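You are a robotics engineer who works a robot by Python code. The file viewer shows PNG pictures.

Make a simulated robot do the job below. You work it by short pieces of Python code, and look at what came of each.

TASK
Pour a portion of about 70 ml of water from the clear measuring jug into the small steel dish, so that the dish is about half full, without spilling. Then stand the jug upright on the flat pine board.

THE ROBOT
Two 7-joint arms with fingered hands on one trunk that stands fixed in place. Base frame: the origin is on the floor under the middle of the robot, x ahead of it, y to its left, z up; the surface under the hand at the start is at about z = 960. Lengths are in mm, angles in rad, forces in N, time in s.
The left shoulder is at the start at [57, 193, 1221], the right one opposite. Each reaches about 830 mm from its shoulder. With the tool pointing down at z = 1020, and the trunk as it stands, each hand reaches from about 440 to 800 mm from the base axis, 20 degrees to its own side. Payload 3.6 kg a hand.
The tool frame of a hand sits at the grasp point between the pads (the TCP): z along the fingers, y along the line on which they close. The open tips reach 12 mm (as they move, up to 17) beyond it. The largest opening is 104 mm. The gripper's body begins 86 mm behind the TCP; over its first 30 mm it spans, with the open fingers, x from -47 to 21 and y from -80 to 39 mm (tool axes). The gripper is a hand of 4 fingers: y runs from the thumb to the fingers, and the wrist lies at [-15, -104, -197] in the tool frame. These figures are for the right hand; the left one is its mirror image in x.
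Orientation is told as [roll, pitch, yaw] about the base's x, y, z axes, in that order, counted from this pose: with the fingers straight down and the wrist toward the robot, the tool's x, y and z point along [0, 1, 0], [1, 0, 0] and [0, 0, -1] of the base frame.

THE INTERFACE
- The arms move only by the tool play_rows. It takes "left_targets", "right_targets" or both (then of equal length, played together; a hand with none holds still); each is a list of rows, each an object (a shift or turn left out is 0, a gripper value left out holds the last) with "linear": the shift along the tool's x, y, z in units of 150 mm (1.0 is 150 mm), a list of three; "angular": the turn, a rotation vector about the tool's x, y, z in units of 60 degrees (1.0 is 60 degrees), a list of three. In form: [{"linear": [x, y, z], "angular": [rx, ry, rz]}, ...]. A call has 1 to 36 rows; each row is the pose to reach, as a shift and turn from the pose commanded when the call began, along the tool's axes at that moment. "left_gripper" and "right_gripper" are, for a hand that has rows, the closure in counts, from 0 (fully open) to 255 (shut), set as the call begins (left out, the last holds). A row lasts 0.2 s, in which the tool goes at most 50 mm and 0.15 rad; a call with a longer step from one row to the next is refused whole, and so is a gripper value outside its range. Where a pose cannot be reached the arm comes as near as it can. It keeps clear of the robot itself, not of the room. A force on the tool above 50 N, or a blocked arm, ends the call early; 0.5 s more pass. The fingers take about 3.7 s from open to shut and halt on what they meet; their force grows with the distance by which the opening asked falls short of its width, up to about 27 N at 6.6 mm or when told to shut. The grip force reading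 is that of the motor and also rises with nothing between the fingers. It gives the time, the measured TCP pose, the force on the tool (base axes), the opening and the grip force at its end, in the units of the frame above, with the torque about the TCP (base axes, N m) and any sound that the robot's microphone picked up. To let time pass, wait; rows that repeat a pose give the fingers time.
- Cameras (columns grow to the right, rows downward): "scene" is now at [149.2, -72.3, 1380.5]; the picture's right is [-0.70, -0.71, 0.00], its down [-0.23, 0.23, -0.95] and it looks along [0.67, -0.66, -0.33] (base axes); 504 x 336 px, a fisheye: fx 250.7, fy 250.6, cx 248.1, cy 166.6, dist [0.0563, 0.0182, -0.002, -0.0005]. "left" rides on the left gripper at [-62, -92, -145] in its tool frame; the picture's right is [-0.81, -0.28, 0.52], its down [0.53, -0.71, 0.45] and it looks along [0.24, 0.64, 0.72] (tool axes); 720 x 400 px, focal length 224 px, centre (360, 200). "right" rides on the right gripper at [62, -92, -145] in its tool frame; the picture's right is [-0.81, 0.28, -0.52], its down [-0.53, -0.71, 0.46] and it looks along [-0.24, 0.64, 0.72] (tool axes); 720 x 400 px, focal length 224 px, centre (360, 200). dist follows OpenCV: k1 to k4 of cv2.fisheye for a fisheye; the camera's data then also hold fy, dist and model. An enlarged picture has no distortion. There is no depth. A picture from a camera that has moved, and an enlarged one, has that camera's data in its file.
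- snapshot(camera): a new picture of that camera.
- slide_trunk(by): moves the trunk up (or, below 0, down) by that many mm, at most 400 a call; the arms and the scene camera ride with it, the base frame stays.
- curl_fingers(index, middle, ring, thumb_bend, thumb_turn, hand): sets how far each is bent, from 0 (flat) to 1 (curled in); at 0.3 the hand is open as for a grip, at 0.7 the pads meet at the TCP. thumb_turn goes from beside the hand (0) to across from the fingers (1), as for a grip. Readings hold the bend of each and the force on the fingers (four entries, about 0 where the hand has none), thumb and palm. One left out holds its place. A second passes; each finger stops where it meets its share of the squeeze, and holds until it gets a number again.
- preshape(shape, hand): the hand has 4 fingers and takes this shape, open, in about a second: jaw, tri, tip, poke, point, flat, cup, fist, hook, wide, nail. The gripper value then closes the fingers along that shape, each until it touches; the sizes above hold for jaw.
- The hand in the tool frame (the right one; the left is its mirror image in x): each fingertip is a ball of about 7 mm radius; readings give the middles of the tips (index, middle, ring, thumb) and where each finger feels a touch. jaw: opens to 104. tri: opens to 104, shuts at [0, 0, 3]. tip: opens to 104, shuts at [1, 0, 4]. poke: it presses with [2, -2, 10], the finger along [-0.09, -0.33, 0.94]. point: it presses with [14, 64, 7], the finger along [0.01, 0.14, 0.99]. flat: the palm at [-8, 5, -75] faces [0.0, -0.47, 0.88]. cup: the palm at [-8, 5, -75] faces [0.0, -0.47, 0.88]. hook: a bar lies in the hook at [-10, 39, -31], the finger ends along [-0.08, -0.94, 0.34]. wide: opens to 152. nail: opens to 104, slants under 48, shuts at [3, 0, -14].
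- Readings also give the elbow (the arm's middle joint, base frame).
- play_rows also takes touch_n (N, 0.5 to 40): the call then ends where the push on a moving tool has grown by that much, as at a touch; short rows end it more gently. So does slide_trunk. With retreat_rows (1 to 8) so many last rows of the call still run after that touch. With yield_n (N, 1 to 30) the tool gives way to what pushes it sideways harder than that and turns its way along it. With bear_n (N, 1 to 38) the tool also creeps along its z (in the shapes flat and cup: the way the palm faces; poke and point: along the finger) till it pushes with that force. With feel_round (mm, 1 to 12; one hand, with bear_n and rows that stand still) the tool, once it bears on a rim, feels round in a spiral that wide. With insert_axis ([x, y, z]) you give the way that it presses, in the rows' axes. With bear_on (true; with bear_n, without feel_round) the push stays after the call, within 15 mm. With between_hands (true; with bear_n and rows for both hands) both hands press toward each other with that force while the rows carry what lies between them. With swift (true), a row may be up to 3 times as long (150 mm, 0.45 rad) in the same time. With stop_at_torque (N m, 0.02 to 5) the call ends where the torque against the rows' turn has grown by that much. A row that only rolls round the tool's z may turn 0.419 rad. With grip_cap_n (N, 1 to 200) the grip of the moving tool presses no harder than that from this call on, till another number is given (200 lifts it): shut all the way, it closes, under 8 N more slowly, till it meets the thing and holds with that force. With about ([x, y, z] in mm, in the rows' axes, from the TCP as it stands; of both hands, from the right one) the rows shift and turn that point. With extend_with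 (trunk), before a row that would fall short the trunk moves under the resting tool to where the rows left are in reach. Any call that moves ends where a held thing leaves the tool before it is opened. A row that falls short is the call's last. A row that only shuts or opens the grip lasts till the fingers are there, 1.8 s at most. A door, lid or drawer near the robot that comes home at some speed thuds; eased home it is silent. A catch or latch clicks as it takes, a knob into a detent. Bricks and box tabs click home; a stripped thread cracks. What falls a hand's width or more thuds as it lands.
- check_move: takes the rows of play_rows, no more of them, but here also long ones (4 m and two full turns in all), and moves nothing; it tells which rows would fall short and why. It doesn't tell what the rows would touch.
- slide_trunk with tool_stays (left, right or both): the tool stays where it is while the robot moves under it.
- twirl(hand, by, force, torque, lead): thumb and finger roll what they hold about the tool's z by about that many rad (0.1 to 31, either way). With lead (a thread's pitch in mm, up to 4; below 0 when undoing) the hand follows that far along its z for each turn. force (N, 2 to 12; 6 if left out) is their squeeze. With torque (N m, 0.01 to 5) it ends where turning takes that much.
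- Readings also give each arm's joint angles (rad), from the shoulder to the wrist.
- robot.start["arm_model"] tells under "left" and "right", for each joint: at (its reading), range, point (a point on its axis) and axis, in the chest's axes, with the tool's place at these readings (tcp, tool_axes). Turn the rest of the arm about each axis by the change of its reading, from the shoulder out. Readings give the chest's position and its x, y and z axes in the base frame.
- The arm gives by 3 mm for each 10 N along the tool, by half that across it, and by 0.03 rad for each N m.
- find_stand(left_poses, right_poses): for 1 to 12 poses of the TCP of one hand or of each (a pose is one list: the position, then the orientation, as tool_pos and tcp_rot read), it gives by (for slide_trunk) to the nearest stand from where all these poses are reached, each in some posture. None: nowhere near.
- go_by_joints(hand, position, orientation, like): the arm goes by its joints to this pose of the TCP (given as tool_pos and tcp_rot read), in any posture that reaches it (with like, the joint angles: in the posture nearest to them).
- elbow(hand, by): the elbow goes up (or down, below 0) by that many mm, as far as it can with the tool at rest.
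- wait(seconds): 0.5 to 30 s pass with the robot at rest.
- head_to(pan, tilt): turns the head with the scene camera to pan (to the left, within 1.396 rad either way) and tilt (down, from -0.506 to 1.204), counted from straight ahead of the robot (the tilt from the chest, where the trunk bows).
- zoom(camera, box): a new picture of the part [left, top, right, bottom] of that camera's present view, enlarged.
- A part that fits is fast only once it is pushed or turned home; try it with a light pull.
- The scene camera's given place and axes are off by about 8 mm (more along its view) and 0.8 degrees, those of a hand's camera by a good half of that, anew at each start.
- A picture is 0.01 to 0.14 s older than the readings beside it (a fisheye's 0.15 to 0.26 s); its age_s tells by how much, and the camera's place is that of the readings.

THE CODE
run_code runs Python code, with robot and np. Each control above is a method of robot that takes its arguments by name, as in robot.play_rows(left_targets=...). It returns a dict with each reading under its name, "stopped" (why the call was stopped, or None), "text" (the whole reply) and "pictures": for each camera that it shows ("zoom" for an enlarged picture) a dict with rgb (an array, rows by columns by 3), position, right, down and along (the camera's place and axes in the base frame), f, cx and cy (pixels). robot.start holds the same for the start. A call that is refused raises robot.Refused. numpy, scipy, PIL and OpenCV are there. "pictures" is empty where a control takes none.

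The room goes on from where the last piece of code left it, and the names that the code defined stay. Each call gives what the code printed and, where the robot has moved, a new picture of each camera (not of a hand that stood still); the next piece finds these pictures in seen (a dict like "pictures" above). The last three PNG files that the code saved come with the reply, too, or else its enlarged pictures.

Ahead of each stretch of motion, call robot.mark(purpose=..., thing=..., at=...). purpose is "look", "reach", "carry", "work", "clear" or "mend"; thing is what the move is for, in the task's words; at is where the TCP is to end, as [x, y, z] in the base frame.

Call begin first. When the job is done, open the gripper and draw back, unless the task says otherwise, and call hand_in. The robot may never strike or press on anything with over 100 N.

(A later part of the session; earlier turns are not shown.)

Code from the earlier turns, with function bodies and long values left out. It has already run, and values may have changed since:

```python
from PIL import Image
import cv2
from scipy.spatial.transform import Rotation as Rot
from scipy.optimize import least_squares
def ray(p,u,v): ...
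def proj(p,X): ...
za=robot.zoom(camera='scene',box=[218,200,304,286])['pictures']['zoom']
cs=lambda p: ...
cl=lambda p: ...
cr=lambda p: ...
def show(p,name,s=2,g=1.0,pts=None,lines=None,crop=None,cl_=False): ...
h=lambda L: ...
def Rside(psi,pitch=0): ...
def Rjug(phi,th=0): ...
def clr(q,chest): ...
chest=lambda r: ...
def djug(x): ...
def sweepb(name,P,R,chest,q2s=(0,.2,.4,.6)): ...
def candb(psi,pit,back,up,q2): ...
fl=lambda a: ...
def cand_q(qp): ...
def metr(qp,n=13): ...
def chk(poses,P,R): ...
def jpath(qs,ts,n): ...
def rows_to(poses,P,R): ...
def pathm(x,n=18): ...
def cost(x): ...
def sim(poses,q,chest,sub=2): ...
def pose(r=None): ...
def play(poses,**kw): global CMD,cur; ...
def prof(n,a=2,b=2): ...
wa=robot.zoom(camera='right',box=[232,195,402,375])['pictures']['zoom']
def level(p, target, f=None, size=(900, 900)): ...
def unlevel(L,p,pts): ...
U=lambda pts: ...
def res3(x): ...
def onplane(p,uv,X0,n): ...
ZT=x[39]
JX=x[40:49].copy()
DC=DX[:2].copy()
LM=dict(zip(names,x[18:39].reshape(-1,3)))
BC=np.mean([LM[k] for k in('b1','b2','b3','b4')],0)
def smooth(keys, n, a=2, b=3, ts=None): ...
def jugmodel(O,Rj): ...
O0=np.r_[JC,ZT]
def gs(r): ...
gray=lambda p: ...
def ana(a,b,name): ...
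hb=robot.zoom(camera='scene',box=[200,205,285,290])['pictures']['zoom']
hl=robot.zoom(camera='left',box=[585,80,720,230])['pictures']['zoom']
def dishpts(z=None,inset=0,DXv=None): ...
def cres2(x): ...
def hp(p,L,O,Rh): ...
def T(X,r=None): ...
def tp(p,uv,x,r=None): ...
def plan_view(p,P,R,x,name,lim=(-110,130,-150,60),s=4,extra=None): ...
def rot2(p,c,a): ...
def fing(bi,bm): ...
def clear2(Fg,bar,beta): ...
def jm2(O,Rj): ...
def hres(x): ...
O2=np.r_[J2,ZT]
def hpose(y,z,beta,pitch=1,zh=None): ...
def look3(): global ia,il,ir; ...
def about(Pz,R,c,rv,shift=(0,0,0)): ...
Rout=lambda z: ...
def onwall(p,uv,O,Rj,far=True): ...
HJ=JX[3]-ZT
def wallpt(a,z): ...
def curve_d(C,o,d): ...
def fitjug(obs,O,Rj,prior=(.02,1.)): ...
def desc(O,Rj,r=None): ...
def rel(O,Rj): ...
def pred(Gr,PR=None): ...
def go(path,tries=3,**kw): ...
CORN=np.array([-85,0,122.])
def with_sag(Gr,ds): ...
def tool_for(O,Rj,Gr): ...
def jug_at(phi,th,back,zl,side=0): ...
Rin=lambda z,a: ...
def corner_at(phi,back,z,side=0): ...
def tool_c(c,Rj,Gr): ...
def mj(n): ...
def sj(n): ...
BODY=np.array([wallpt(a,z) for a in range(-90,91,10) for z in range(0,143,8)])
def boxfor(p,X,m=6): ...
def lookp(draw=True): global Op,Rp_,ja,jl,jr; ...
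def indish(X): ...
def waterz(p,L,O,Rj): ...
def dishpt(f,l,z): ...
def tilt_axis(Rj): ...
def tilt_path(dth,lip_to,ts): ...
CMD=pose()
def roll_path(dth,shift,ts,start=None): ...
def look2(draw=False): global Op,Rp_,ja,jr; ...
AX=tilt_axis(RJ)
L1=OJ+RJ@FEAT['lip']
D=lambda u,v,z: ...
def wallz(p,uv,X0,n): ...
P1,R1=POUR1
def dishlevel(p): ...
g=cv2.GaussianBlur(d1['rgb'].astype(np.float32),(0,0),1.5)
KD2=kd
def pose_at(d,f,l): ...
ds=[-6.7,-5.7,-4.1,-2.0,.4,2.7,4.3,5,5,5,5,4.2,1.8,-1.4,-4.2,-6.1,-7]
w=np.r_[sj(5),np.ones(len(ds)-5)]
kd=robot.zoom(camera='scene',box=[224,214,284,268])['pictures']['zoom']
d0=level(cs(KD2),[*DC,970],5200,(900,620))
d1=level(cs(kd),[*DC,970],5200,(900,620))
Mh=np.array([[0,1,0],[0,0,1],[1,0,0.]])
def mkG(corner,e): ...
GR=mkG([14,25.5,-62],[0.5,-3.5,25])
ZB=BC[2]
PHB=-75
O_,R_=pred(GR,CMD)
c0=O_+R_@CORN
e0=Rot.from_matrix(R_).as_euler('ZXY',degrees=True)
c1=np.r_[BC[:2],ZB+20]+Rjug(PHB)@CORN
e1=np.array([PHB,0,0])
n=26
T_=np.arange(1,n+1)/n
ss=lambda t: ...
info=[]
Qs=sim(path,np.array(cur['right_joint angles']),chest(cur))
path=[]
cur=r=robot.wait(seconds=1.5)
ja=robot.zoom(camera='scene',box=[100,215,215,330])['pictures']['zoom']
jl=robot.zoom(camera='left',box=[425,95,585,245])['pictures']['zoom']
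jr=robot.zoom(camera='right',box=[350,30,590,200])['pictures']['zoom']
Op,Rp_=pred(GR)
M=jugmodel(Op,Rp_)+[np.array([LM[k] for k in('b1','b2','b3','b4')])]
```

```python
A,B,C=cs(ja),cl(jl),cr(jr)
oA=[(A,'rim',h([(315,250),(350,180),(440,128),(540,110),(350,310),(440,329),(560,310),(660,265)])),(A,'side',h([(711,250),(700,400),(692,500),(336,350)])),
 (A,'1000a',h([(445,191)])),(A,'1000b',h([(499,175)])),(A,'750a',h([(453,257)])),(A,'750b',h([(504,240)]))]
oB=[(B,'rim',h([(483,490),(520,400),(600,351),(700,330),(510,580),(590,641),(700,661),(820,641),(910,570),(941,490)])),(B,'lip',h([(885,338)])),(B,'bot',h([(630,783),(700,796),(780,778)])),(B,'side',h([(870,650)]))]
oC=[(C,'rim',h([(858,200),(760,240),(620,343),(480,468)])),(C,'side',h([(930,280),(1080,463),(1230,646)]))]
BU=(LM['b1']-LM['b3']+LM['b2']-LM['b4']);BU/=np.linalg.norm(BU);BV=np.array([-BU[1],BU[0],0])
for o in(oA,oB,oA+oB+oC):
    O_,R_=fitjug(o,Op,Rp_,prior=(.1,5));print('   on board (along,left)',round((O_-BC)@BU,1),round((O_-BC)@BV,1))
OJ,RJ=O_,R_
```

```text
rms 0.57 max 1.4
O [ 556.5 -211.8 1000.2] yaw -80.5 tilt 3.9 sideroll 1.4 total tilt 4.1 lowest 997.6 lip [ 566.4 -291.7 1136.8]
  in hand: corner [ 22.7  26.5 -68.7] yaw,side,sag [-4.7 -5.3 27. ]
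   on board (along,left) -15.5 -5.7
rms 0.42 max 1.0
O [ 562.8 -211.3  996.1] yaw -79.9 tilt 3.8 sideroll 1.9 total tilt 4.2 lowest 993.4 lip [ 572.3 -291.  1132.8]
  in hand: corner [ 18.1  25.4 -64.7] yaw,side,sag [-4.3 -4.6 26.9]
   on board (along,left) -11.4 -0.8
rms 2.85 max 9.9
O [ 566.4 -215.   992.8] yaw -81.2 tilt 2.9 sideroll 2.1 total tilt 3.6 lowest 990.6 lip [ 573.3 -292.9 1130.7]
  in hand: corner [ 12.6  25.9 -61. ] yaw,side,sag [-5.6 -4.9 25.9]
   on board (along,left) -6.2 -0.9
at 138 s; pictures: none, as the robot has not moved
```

```python
GR=mkG([14,25.5,-62],[-4.5,-4.8,26.5]);CMD=pose();O_,R_=pred(GR);desc(O_,R_)
Oe=O_-((O_-BC)@BV)*BV;Oe[2]=ZB;PHE=-80
keys=[CMD,tool_for(Oe+[0,0,5],Rjug(PHE,1.2),GR),tool_c(Oe+Rjug(PHE)@CORN-[0,0,2],Rjug(PHE,1.5),GR)]
path=smooth(keys,7,1,2);print(np.round([p-CMD[0] for p,_ in path],1))
robot.mark(purpose='carry',thing='clear measuring jug',at=fl(path[-1][0]))
def go(path,tries=3,**kw):
    while True:
        r=play(path,**kw);P,R=pose()
        d=[np.linalg.norm(p-P)+100*Rot.from_matrix(q@R.T).magnitude() for p,q in path]
        if r['stopped'] and 'left the tool' in r['stopped'] and tries>0 and d[-1]>3:
            tries-=1;path=path[min(int(np.argmin(d))+1,len(path)-1):]
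        else: return r
r=go(path,tries=6);gs(r)
cur=r=robot.wait(seconds=1.5);gs(r)
def lookb():
    global ja,jl,jr
    ja=robot.zoom(camera='scene',box=[95,218,210,333])['pictures']['zoom']
    jl=robot.zoom(camera='left',box=[410,130,585,280])['pictures']['zoom']
    jr=robot.zoom(camera='right',box=[340,30,590,240])['pictures']['zoom']
    M=jugmodel(Oe,Rjug(PHE))+[np.array([LM[k] for k in('b1','b2','b3','b4')])]
    show(cs(ja),'a.png',2,.8,cl_=True,pts=M);show(cl(jl),'b.png',2,.7,cl_=True,pts=M);show(cr(jr),'c.png',2,.8,cl_=True,pts=M)
lookb()
```

```text
O [ 565.7 -213.2  993.1] yaw -80.2 tilt 3.3 sideroll 1.8 total tilt 3.8 lowest 990.8 lip [ 575.  -291.9 1130.5]
  in hand: corner [ 14.   25.5 -62. ] yaw,side,sag [-4.5 -4.8 26.5]
[[  0.6   0.6  -1.8]
 [  1.5   1.9  -5.6]
 [  2.2   3.3  -9.5]
 [  2.4   4.6 -13.6]
 [  2.3   5.9 -17.9]
 [  2.1   6.8 -20.9]
 [  1.9   7.3 -22.5]]
t 139.3 stop stopped in row 3 (right hand): the held thing left the tool; the commanded pose is now the measured one err [-1.4 -4.7 15. ] [ 0.002 -0.002 -0.002] q [0.559, 0.169, -0.67, 1.414, 1.637, 0.953, -0.209] F [0.3, 0.1, 0.2]
t 140.5 stop stopped in row 3 (right hand): the held thing left the tool; the commanded pose is now the measured one err [ 2.  -1.1  3. ] [ 0.004 -0.004 -0.004] q [0.565, 0.157, -0.684, 1.358, 1.602, 0.965, -0.154] F [-0.2, -1.1, -0.3]
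t 141.6 stop stopped in row 1 (right hand): the held thing left the tool; the commanded pose is now the measured one err [ 0.7 -0.8  1.6] [ 0.008 -0.003 -0.005] q [0.56, 0.155, -0.684, 1.358, 1.602, 0.967, -0.152] F [-1.0, -1.3, 0.5]
right_finger_gap 65.0
right_grip_force 2.7
right_bend [1.0, 1.0, 1.0, 0.35, 1.0]
right_finger forces [2.0, 2.0, 0.1, 0.0, 0.0, 1.5]
right_fingertips [[6.5, -4.5, -59.0], [-8.7, -6.2, -58.6], [-23.5, -24.2, -68.3], [-31.7, -46.0, -2.9]]
right_touch [[14.0, 17.9, -56.9], [-9.7, -2.2, -60.6], None, None]
right_torque [0.03, 0.01, 0.05]
right_finger_gap 64.7
right_grip_force 2.8
right_bend [1.0, 0.99, 1.0, 0.36, 1.0]
right_finger forces [2.9, 1.8, 0.0, 0.0, 0.0, 0.6]
right_fingertips [[6.5, -4.5, -59.0], [-9.4, -7.7, -55.3], [-23.5, -24.2, -68.3], [-30.4, -47.4, -3.3]]
right_touch [[14.9, 18.2, -54.8], [-12.1, -1.3, -55.9], None, None]
right_mean force [0.13, -0.34, 0.82]
right_torque [0.05, 0.07, 0.08]
at 143 s; pictures: scene, right, a.png, b.png, c.png
```

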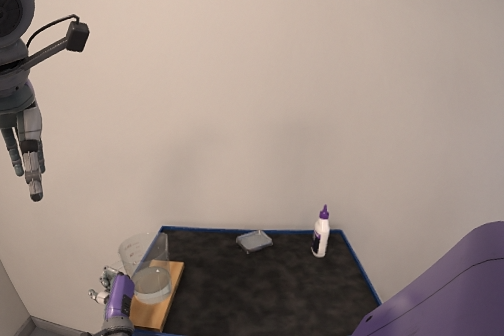

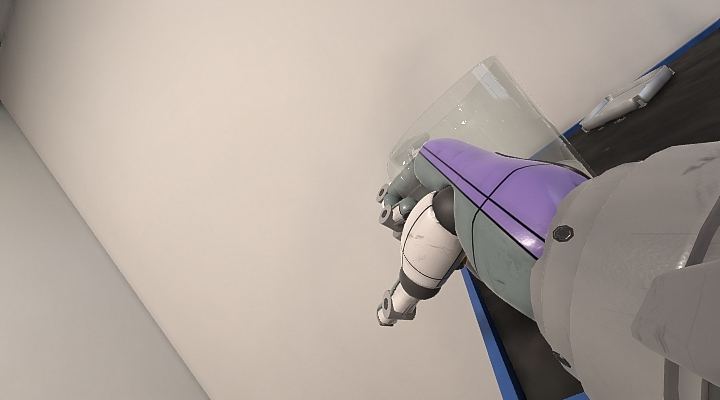

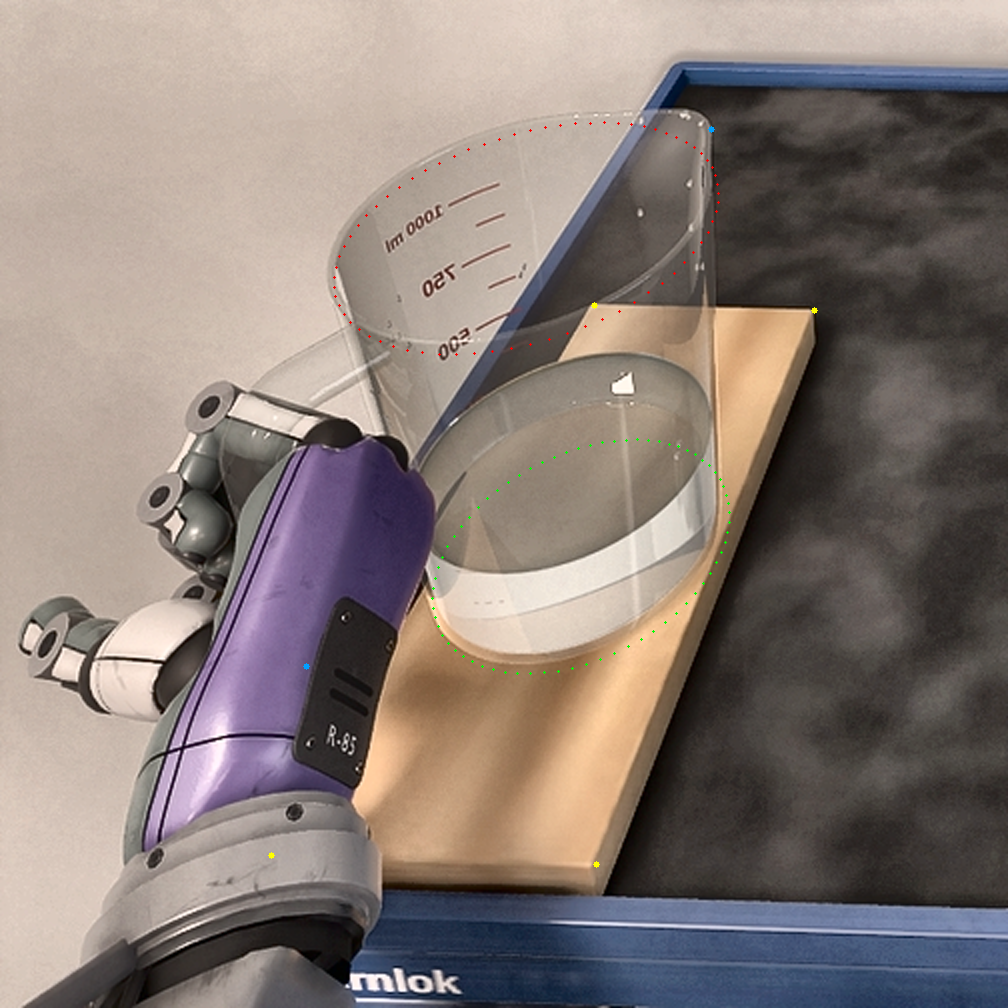

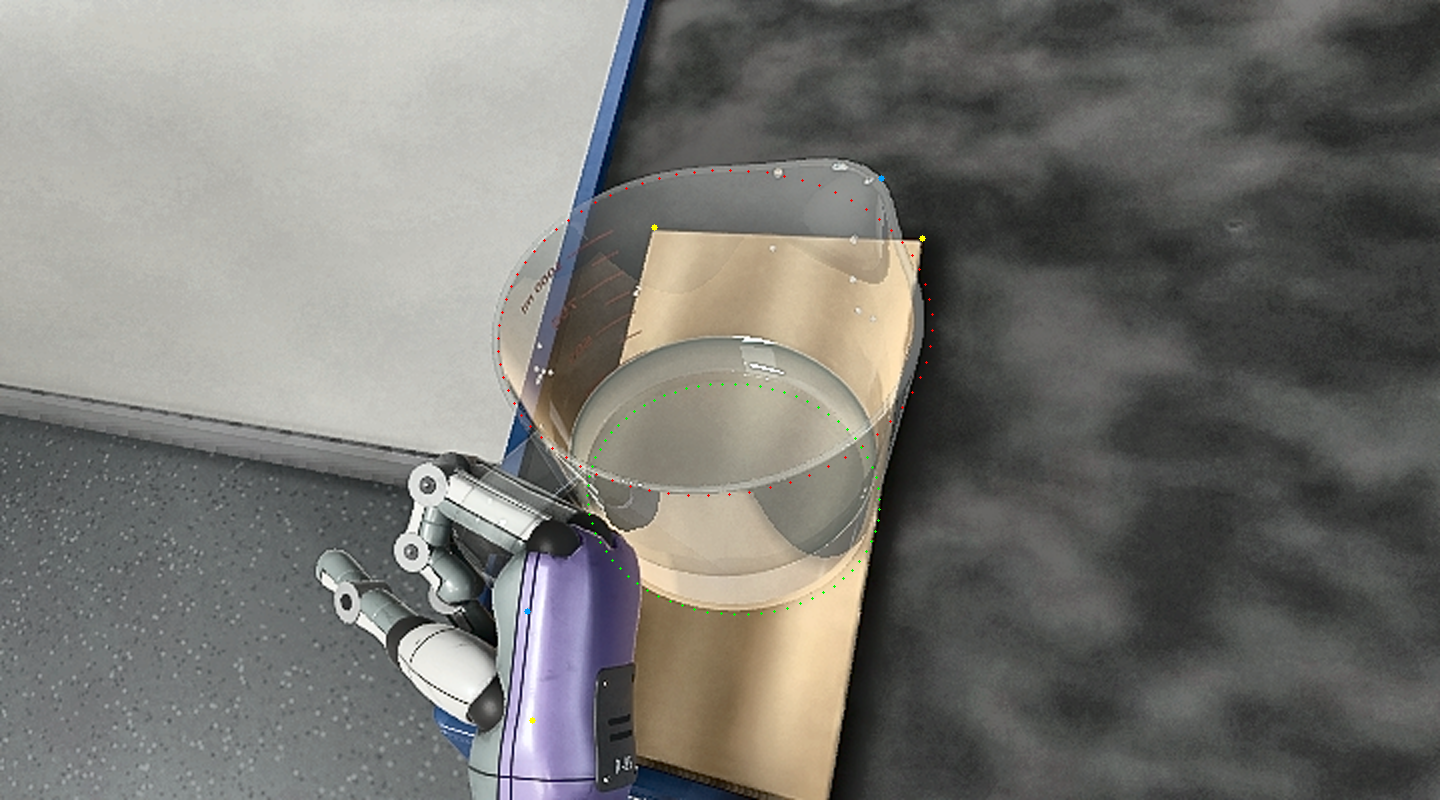

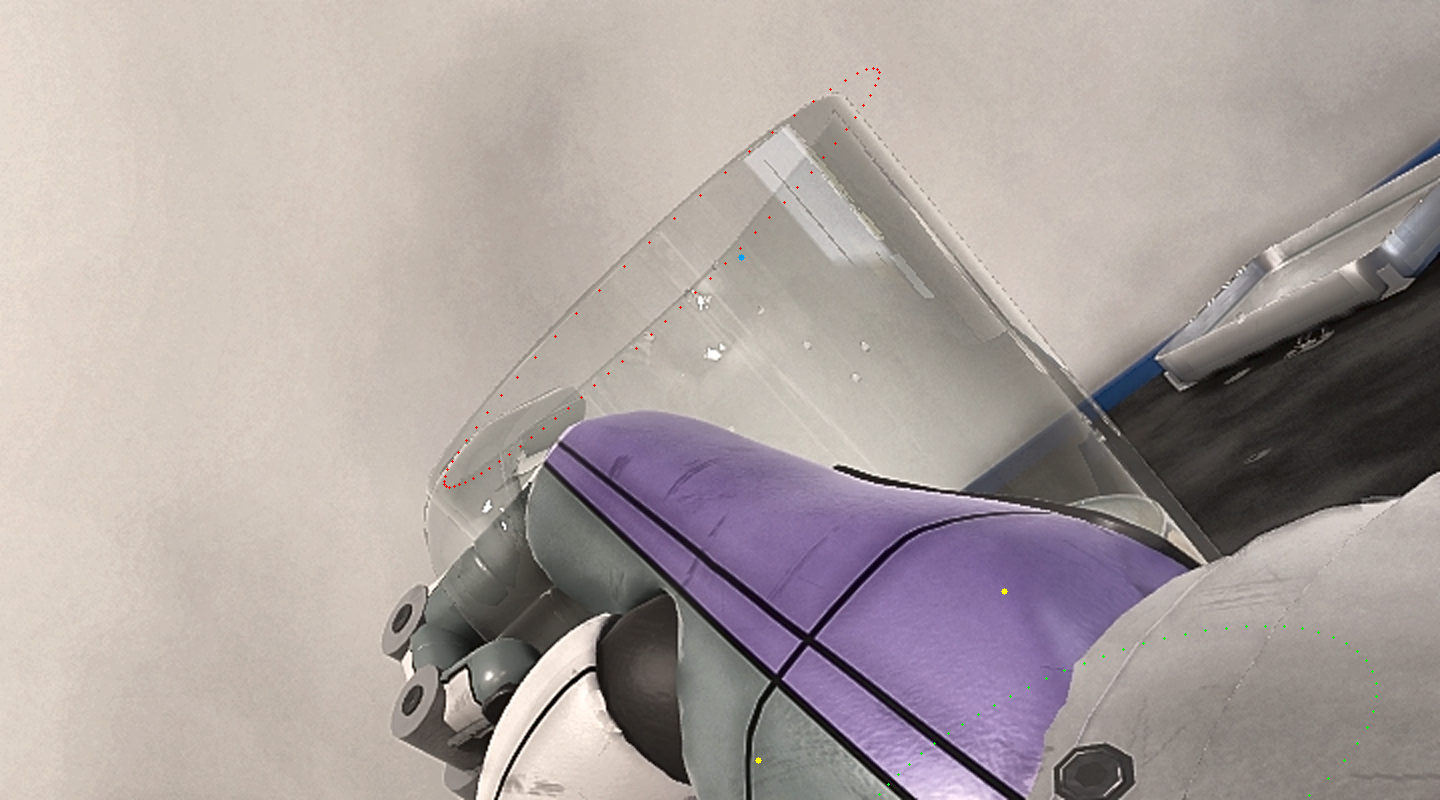

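```python
A,B,C=cs(ja),cl(jl),cr(jr)
oA=[(A,'rim',h([(328,270),(360,200),(450,146),(560,117),(370,332),(440,346),(560,322),(660,270)])),(A,'side',h([(714,280),(717,420),(348,335)])),
 (A,'1000a',h([(448,204)])),(A,'1000b',h([(500,183)])),(A,'750a',h([(461,266)])),(A,'750b',h([(511,245)])),(A,'bot',h([(440,635),(520,665),(600,652),(690,590)]))]
oB=[(B,'rim',h([(492,340),(520,255),(600,193),(690,169),(520,418),(600,473),(700,493),(820,468),(890,405),(922,330)])),(B,'lip',h([(866,165)])),(B,'bot',h([(660,597),(730,612),(810,594)]))]
oC=[(C,'rim',h([(836,93),(740,152),(620,260),(500,386)])),(C,'side',h([(900,171),(1000,296),(1190,526)]))]
for o in(oA+oB,oA+oB+oC):
    O_,R_=fitjug(o,Oe,Rjug(-77),prior=(.1,5));print('   on board (along,left)',round((O_-BC)@BU,1),round((O_-BC)@BV,1))
OJ,RJ=O_,R_
WL=[(A,h([(470,396),(550,361),(620,352),(690,374),(711,420),(685,485),(610,546),(520,573),(450,565)])),(B,h([(571,440),(610,381),(680,344),(740,336),(810,352),(868,420)]))]
RL=[(A,oA[0][2]),(B,oB[0][2])];BL=[(A,oA[-1][2]),(B,oB[-1][2])]
def cres3(x):
    cx,cy,zb_,zw=x;r=[]
    for Gs,R_,z in((RL,JX[2],zb_+HJ),(BL,JX[4],zb_+1),(WL,JX[5]-.5,zb_+zw)):
        for p,L in Gs:
            for uv in L:
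                o,d=ray(p,*uv);X=o+d*(z-o[2])/d[2];n=X[:2]-[cx,cy];e=np.linalg.norm(n)-R_;n/=np.linalg.norm(n);r.append(e/np.hypot(1,n@d[:2]/d[2]))
    return np.array(r)
s=least_squares(cres3,[*OJ,40]);print(s.x,s.fun.std(),'was',JX[6]-ZT,'ml out',(JX[6]-ZT-s.x[3])*np.pi*51.2**2/1000)
```

```text
rms 0.56 max 1.4
O [ 566.3 -210.9  984.7] yaw -76.3 tilt 0.1 sideroll 0.3 total tilt 0.3 lowest 985.5 lip [ 582.5 -280.4 1126.3]
  in hand: corner [ 21.   25.3 -67.1] yaw,side,sag [-1.  -3.1 24.8]
   on board (along,left) -9.2 1.8
rms 1.22 max 3.5
O [ 569.6 -210.8  981.9] yaw -76.7 tilt 0.3 sideroll 0.8 total tilt 0.8 lowest 982.2 lip [ 584.3 -281.1 1123.3]
  in hand: corner [ 18.1  25.2 -64.4] yaw,side,sag [-1.5 -2.9 25. ]
   on board (along,left) -6.9 4.2
[ 565.467 -211.231  984.847   41.417] 0.8327406681839015 was 48.44723728621011 ml out 57.89733414132634
at 143 s; pictures: none, as the robot has not moved
```

```python
jz=robot.zoom(camera='scene',box=[122,235,182,295])['pictures']['zoom']
jy=robot.zoom(camera='left',box=[445,160,545,240])['pictures']['zoom']
def unwrap(p,O,Rj,a0=20,a1=130,z0=20,z1=100,s=8,inset=1.0):
    az=np.radians(np.arange(a1,a0,-1/4));z=np.arange(z1,z0,-1/s);Az,Z=np.meshgrid(az,z);Rr_=Rout(Z)-inset
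    uv=proj(p,O+np.c_[(Rr_*np.cos(Az)).ravel(),(Rr_*np.sin(Az)).ravel(),Z.ravel()]@Rj.T).astype(np.float32)
    im=cv2.remap(p['rgb'],uv[:,0].reshape(Z.shape),uv[:,1].reshape(Z.shape),cv2.INTER_CUBIC);im=(255*(im/255.)**.75).astype(np.uint8)
    for zz in range(z0,z1,5):
        y=int((z1-zz)*s);cv2.line(im,(0,y),(14,y),(255,255,0),1)
        if zz%10==0: cv2.putText(im,str(zz),(16,y+4),0,.45,(255,255,0))
    return im
ON=np.array([566.3,-210.9,984.7]);RN=Rjug(-76.3)
Image.fromarray(np.hstack([unwrap(cs(za),O0,Rjug(-156)),unwrap(cs(hb),O2,Rjug(-136)),unwrap(cs(jz),ON,RN)])).save('a.png')
Image.fromarray(np.hstack([unwrap(cr(wa),O0,Rjug(-156)),unwrap(cl(hl),O2,Rjug(-136)),unwrap(cl(jy),ON,RN)])).save('b.png')
kd=robot.zoom(camera='scene',box=[224,214,284,268])['pictures']['zoom']
kr=robot.zoom(camera='right',box=[570,55,690,140])['pictures']['zoom']
krL=level(cr(kr),[*DC,970],4200,(1300,520));show(krL,'c.png',1,.75)
```

```text
at 143 s; pictures: a.png, b.png, c.png
```

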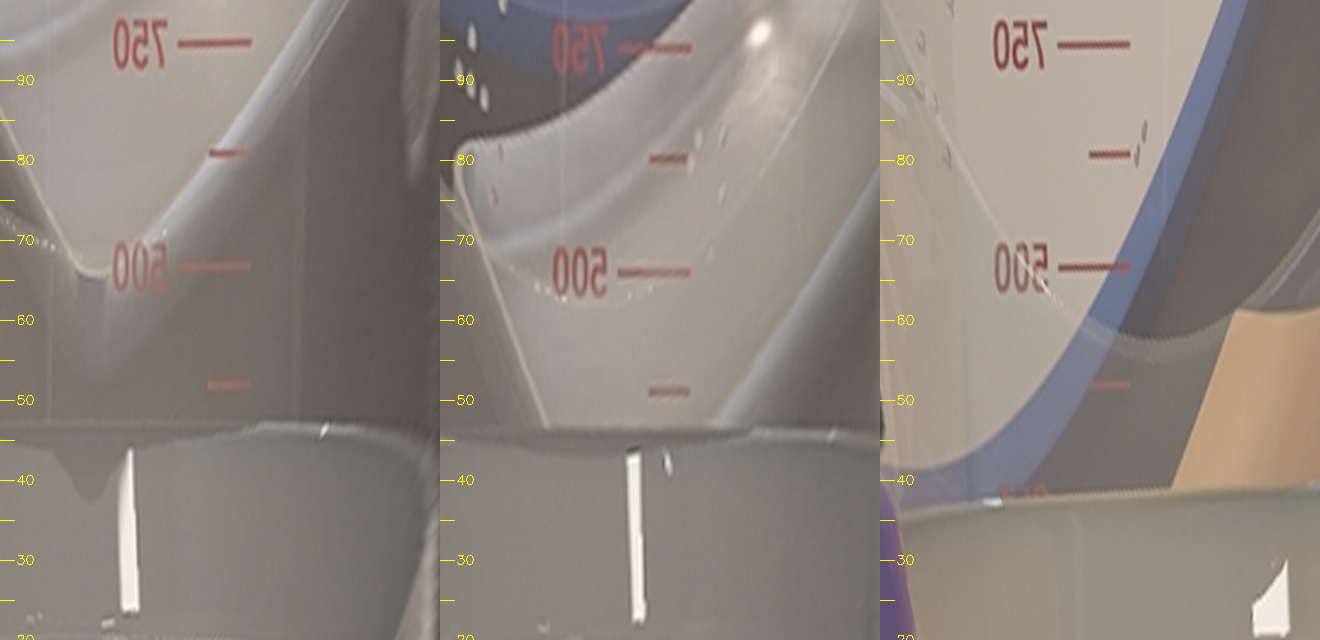

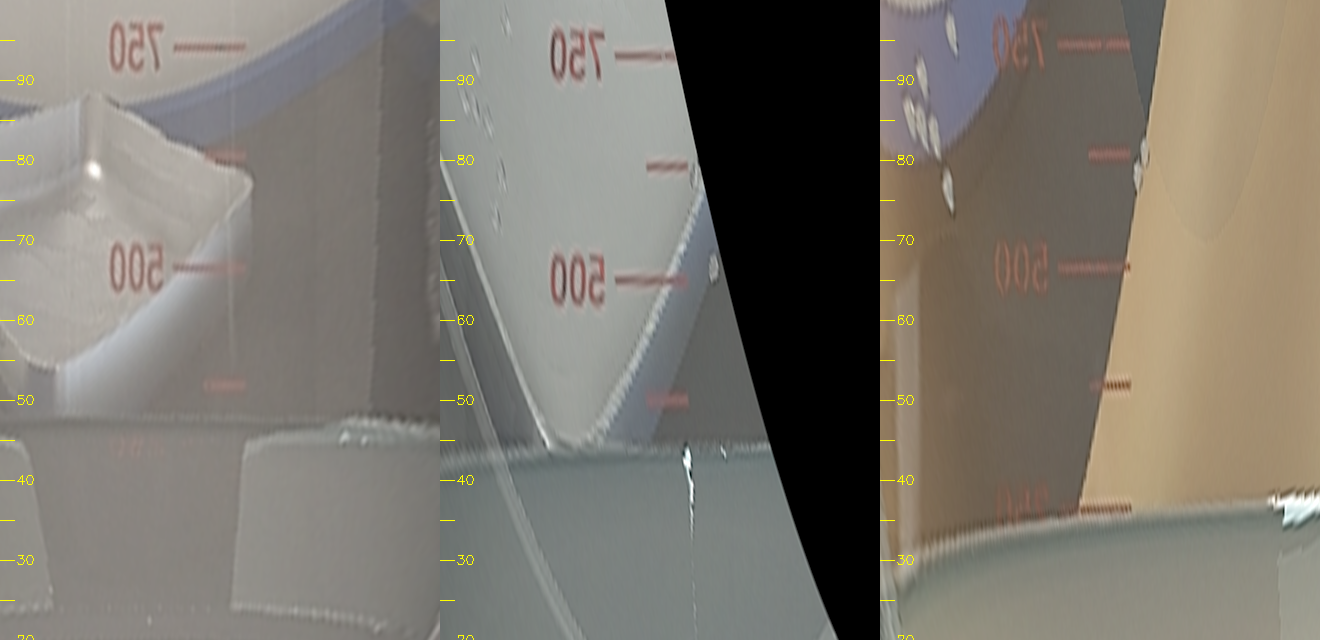

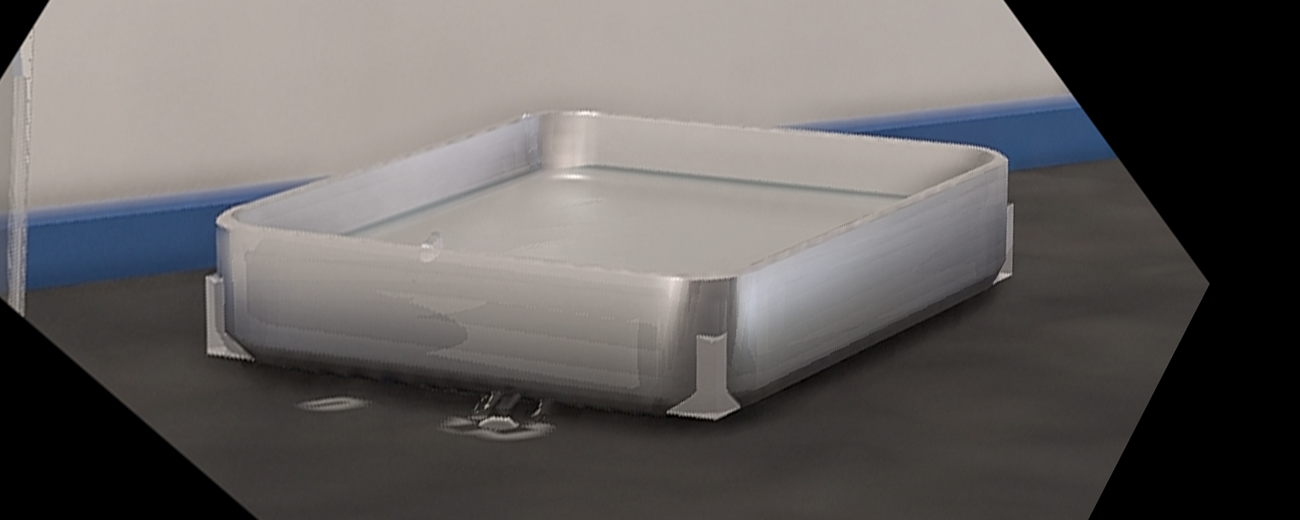

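```python
def fing3(bi,bm,br):
    out=[]
    for J,b,b0,x0,x1 in(([[27.3,-76.3],[22,-32.4],[12.7,-9.2],[6.7,4.2]],bi,.7,11,6),([[30,-79],[32,-33],[15,-8],[3.1,3.8]],bm,.71,-11,-11),([[28,-80],[24,-36],[14,-13],[7.5,0]],br,.7,-35,-27)):
        F_=rot2(J,np.array(J[0],float),np.radians(100*(b0-b)));F_=np.c_[x0+(x1-x0)*np.array([0,.53,.83,1]),F_]
        for k,(ra,rb_) in enumerate(((9.5,8),(8,7.3),(7.3,7))):
            for t in np.linspace(0,1,8): out.append([*(F_[k]+t*(F_[k+1]-F_[k])),ra+t*(rb_-ra)])
    for xx in(10,-12,-36):
        for t in np.linspace(0,1,8): out.append([xx,*(np.array([22,-79])+t*np.array([-45,-24])),9])
    return np.array(out)
hc=np.r_[[[-92.5-2*(z-34)/80,z] for z in np.arange(34,116,2.)],[[-80.5-14*np.cos(a),116+14*np.sin(a)] for a in np.linspace(0,np.pi/2,10)],[[x_,130] for x_ in np.arange(-80,-56,2.)]]
def clear3(Fg,P,R,O,Rj):
    X=(P+Fg[:,:3]@R.T-O)@Rj
    d2=np.linalg.norm(X[:,None,[0,2]]-hc,axis=2).min(1)
    return (np.hypot(d2,np.maximum(np.abs(X[:,1])-7,0))-5.2-Fg[:,3]).min(),(np.hypot(X[:,0],X[:,1])-Rout(X[:,2])-Fg[:,3]).min()
OF=np.array([569.,-211.5,981.]);RF=Rjug(-76.5);CMD=pose()
def hp2(y,z,beta,sag,hgt,pitch=0):
    R=RF@Rot.from_euler('y',-sag,degrees=True).as_matrix()@Rside(beta,pitch);return OF+RF@[-94,0,hgt]-R@[0,y,z],R
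s=least_squares(lambda x:np.r_[hp2(*x)[0]-CMD[0],100*Rot.from_matrix(hp2(*x)[1]@CMD[1].T).as_rotvec()],[10,-60,90,25,100,0]);X0_=s.x;print(X0_)
for bb in((.8,.82,.82),(.67,.72,.69)):print(bb,np.round(clear3(fing3(*bb),*CMD,OF,RF),1))
Fg=fing3(.67,.72,.69);KEY=[X0_]
for z,sag,hg,pt,betas in[(-58,18,96,.7,(88,92)),(-52,9,96,.35,(84,88,92)),(-43,2,96,0,(80,84,88)),(-31,0,96,0,(70,74,78)),(-17,0,96,0,(62,66,70)),(-3,0,96,0,(58,62,66)),(12,0,96,0,(58,62))]:
    best=max(((min(np.array(clear3(Fg,*hp2(y,z,b,sag,hg,pt*X0_[5]),OF,RF))-[0,1.5]),y,b) for y in np.arange(-25,14,.5) for b in betas))
    KEY.append([best[1],z,best[2],sag,hg,pt*X0_[5]]);print(np.round(KEY[-1],1),np.round(clear3(Fg,*hp2(*KEY[-1]),OF,RF),1))
```

```text
[  6.852 -64.561  91.05   24.756  99.31   -3.475]
(0.8, 0.82, 0.82) [-4.4 -3.4]
(0.67, 0.72, 0.69) [-1.9 -3.4]
[  7.5 -58.   88.   18.   96.   -2.4] [0.9 2.1]
[  7.  -52.   88.    9.   96.   -1.2] [3.4 4.7]
[  7. -43.  84.   2.  96.  -0.] [4.  5.5]
[  3. -31.  70.   0.  96.  -0.] [4.6 5.8]
[ -5.5 -17.   62.    0.   96.   -0. ] [5.  6.6]
[-14.  -3.  58.   0.  96.  -0.] [4.2 5.5]
[-22.5  12.   58.    0.   96.   -0. ] [8.3 9.8]
at 143 s; pictures: none, as the robot has not moved
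```

```python
robot.mark(purpose='clear',thing='clear measuring jug',at=fl(hp2(*KEY[-1])[0]))
cur=r=robot.curl_fingers(index=.68,middle=.73,ring=.70,hand='right');gs(r);print(r['stopped'])
cur=r=robot.wait(seconds=.6);gs(r)
Oe=ON;PHE=-76.3;lookb()
```

```text
right_finger_gap 50.7
right_grip_force 0.6
right_bend [0.91, 0.85, 0.84, 0.35, 1.0]
right_finger forces [0.1, 0.0, 0.1, 0.0, 0.0, 0.5]
right_fingertips [[5.9, -9.5, -42.1], [-8.8, -5.8, -30.4], [-24.6, -15.8, -30.3], [-31.5, -46.7, -3.0]]
right_mean force [-0.15, -0.62, 0.14]
right_torque [0.07, 0.02, 0.02]
None
right_finger_gap 44.7
right_grip_force 6.6
right_bend [0.87, 0.81, 0.75, 0.35, 1.0]
right_finger forces [5.1, 0.0, 7.2, 0.1, 0.1, 1.2]
right_fingertips [[6.1, -11.6, -34.2], [-8.5, -6.6, -20.8], [-28.1, 0.9, -11.7], [-31.5, -46.7, -3.0]]
right_touch [[16.0, 22.9, -60.5], None, [-33.1, 37.5, -66.8], None]
right_mean force [0.0, 0.82, 0.05]
right_torque [0.18, -0.04, 0.04]
at 145 s; pictures: scene, right, a.png, b.png, c.png
```

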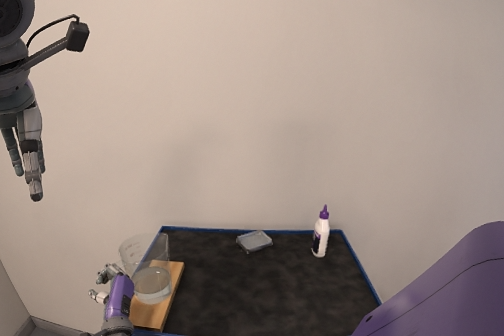

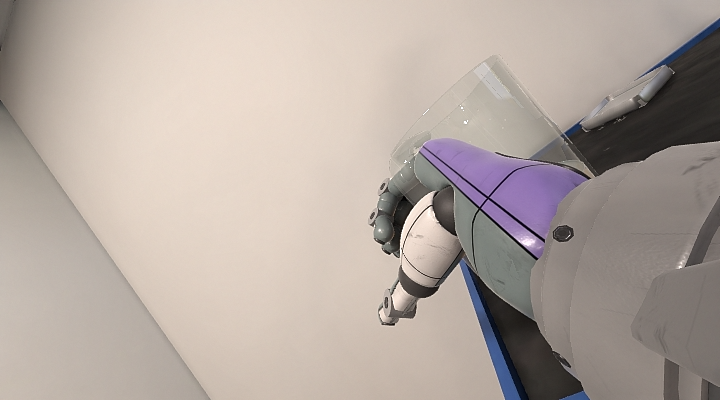

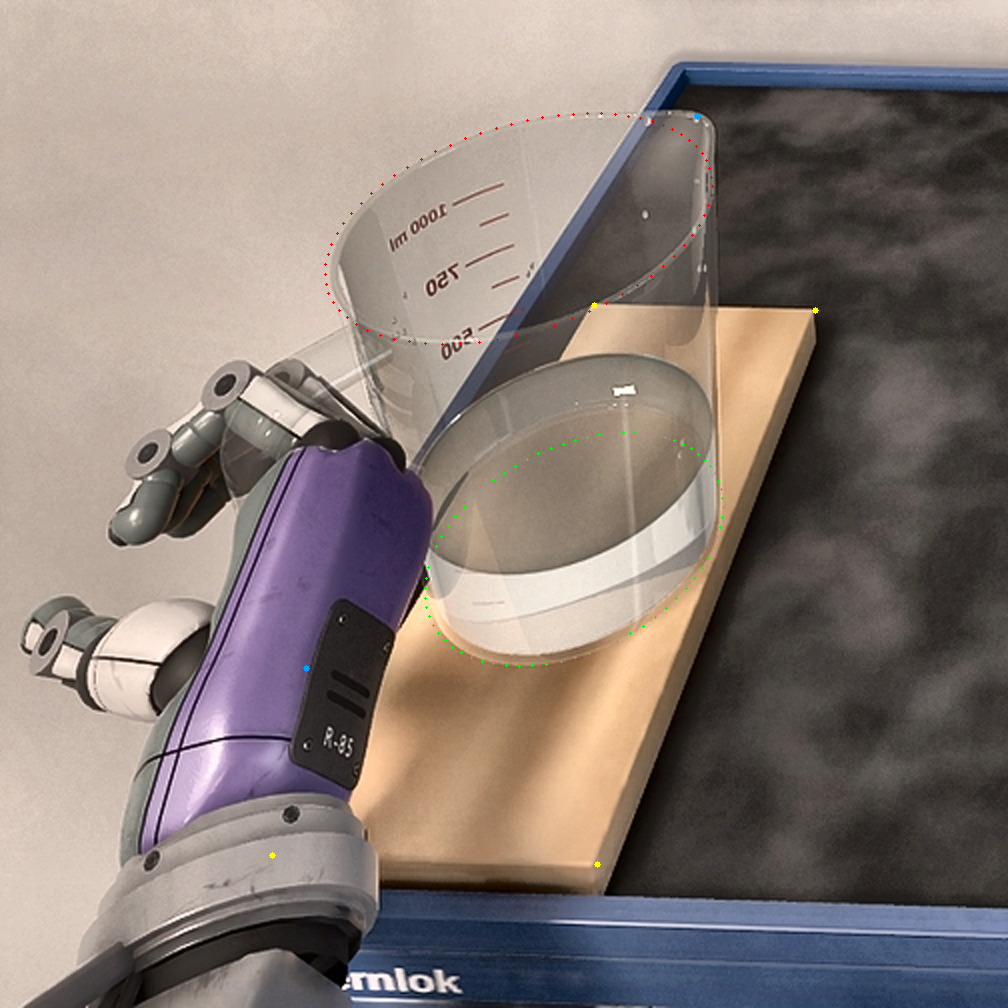

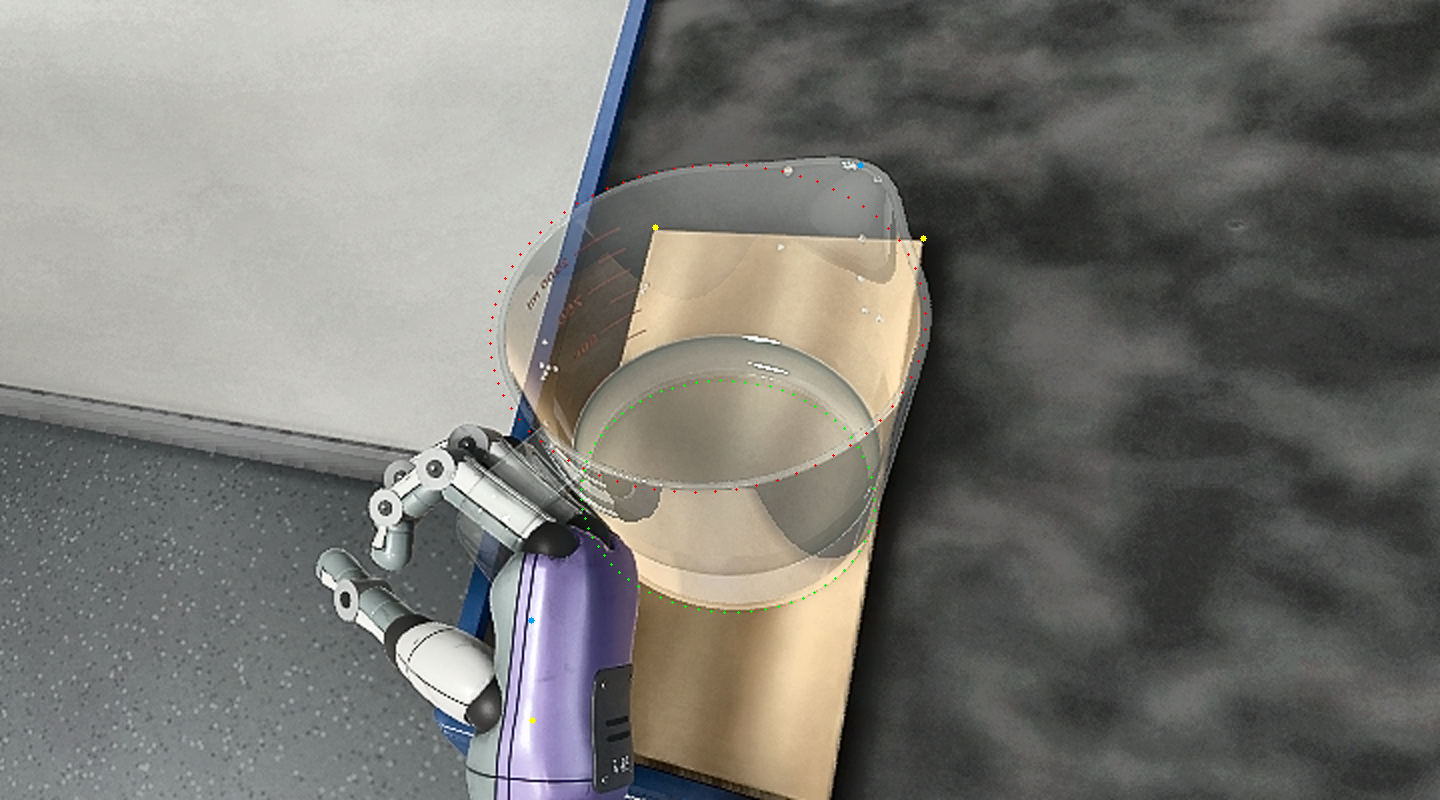

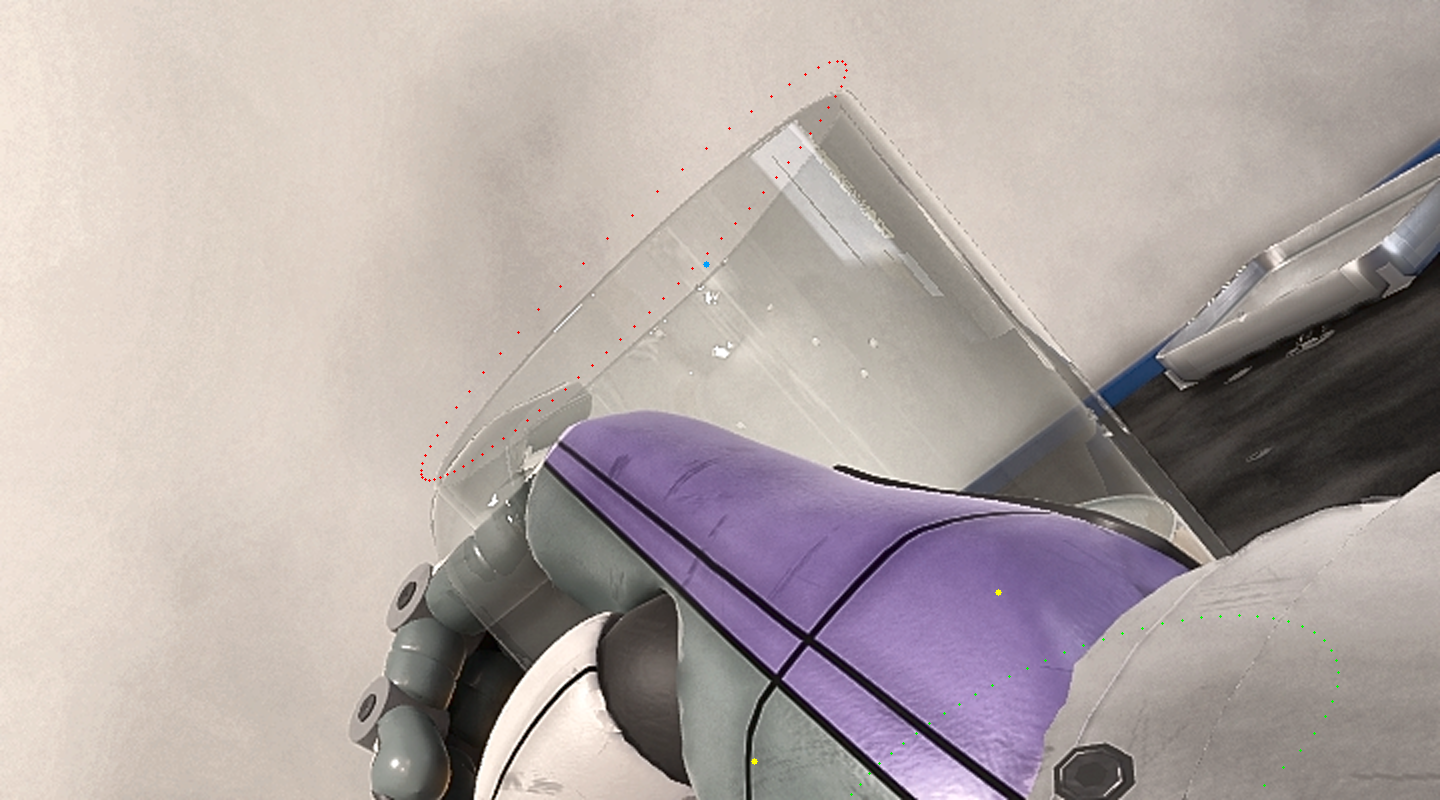

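```python
OF=np.array([568.5,-213.,980.5]);RF=Rjug(-77);CMD=pose()
keys=[CMD]+[hp2(*k) for k in KEY[1:4]]
path=smooth(keys,9,1,1);print(chk(path+[hp2(*k) for k in KEY[4:]],*CMD))
r=go(path,tries=3);gs(r)
b=r['right_bend']
if b[0]<.72 and b[1]<.76 and b[2]<.74 and sum(r['right_finger forces'])<3:
    path=smooth([CMD]+[hp2(*k) for k in KEY[4:]]+[hp2(-32,32,58,0,96)],12,1,2)
    r=play(path,touch_n=3);gs(r)
lookb()
```

```text
every row is in reach
t 146.3 stop stopped in row 4 (right hand): the held thing left the tool; the commanded pose is now the measured one err [13.2  6.4  1.5] [-0.267 -0.092  0.078] q [0.532, 0.101, -0.635, 1.382, 1.649, 1.016, -0.164] F [0.6, 0.8, -0.4]
t 148.0 stop None err [-0.7 -1.5 -0.5] [-0.002 -0.002  0.002] q [0.524, 0.073, -0.641, 1.51, 1.911, 1.171, -0.232] F [0.2, -0.3, -0.6]
right_finger_gap 48.8
right_grip_force 0.1
right_bend [0.71, 0.73, 0.7, 0.37, 1.0]
right_finger forces [0.0, 0.0, 0.0, 0.0, 0.0, 0.0]
right_fingertips [[5.6, 6.1, 2.1], [-10.8, -0.4, -1.8], [-27.7, 7.9, 0.5], [-27.3, -47.7, -2.6]]
right_torque [0.0, 0.03, 0.01]
t 152.3 stop None err [-1.6 -0.7 -0.8] [0.001 0.    0.003] q [0.522, 0.009, -0.756, 1.524, 1.798, 1.747, -0.222] F [-0.6, -0.4, 0.3]
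right_finger_gap 51.8
right_grip_force 0.0
right_bend [0.68, 0.73, 0.7, 0.36, 1.0]
right_finger forces [0.0, 0.0, 0.0, 0.0, 0.1, 0.0]
right_fingertips [[5.5, 9.5, 4.3], [-10.8, -0.4, -1.8], [-27.7, 7.9, 0.5], [-27.3, -47.7, -2.6]]
right_torque [-0.02, 0.02, 0.01]
at 152 s; pictures: scene, right, a.png, b.png, c.png
```

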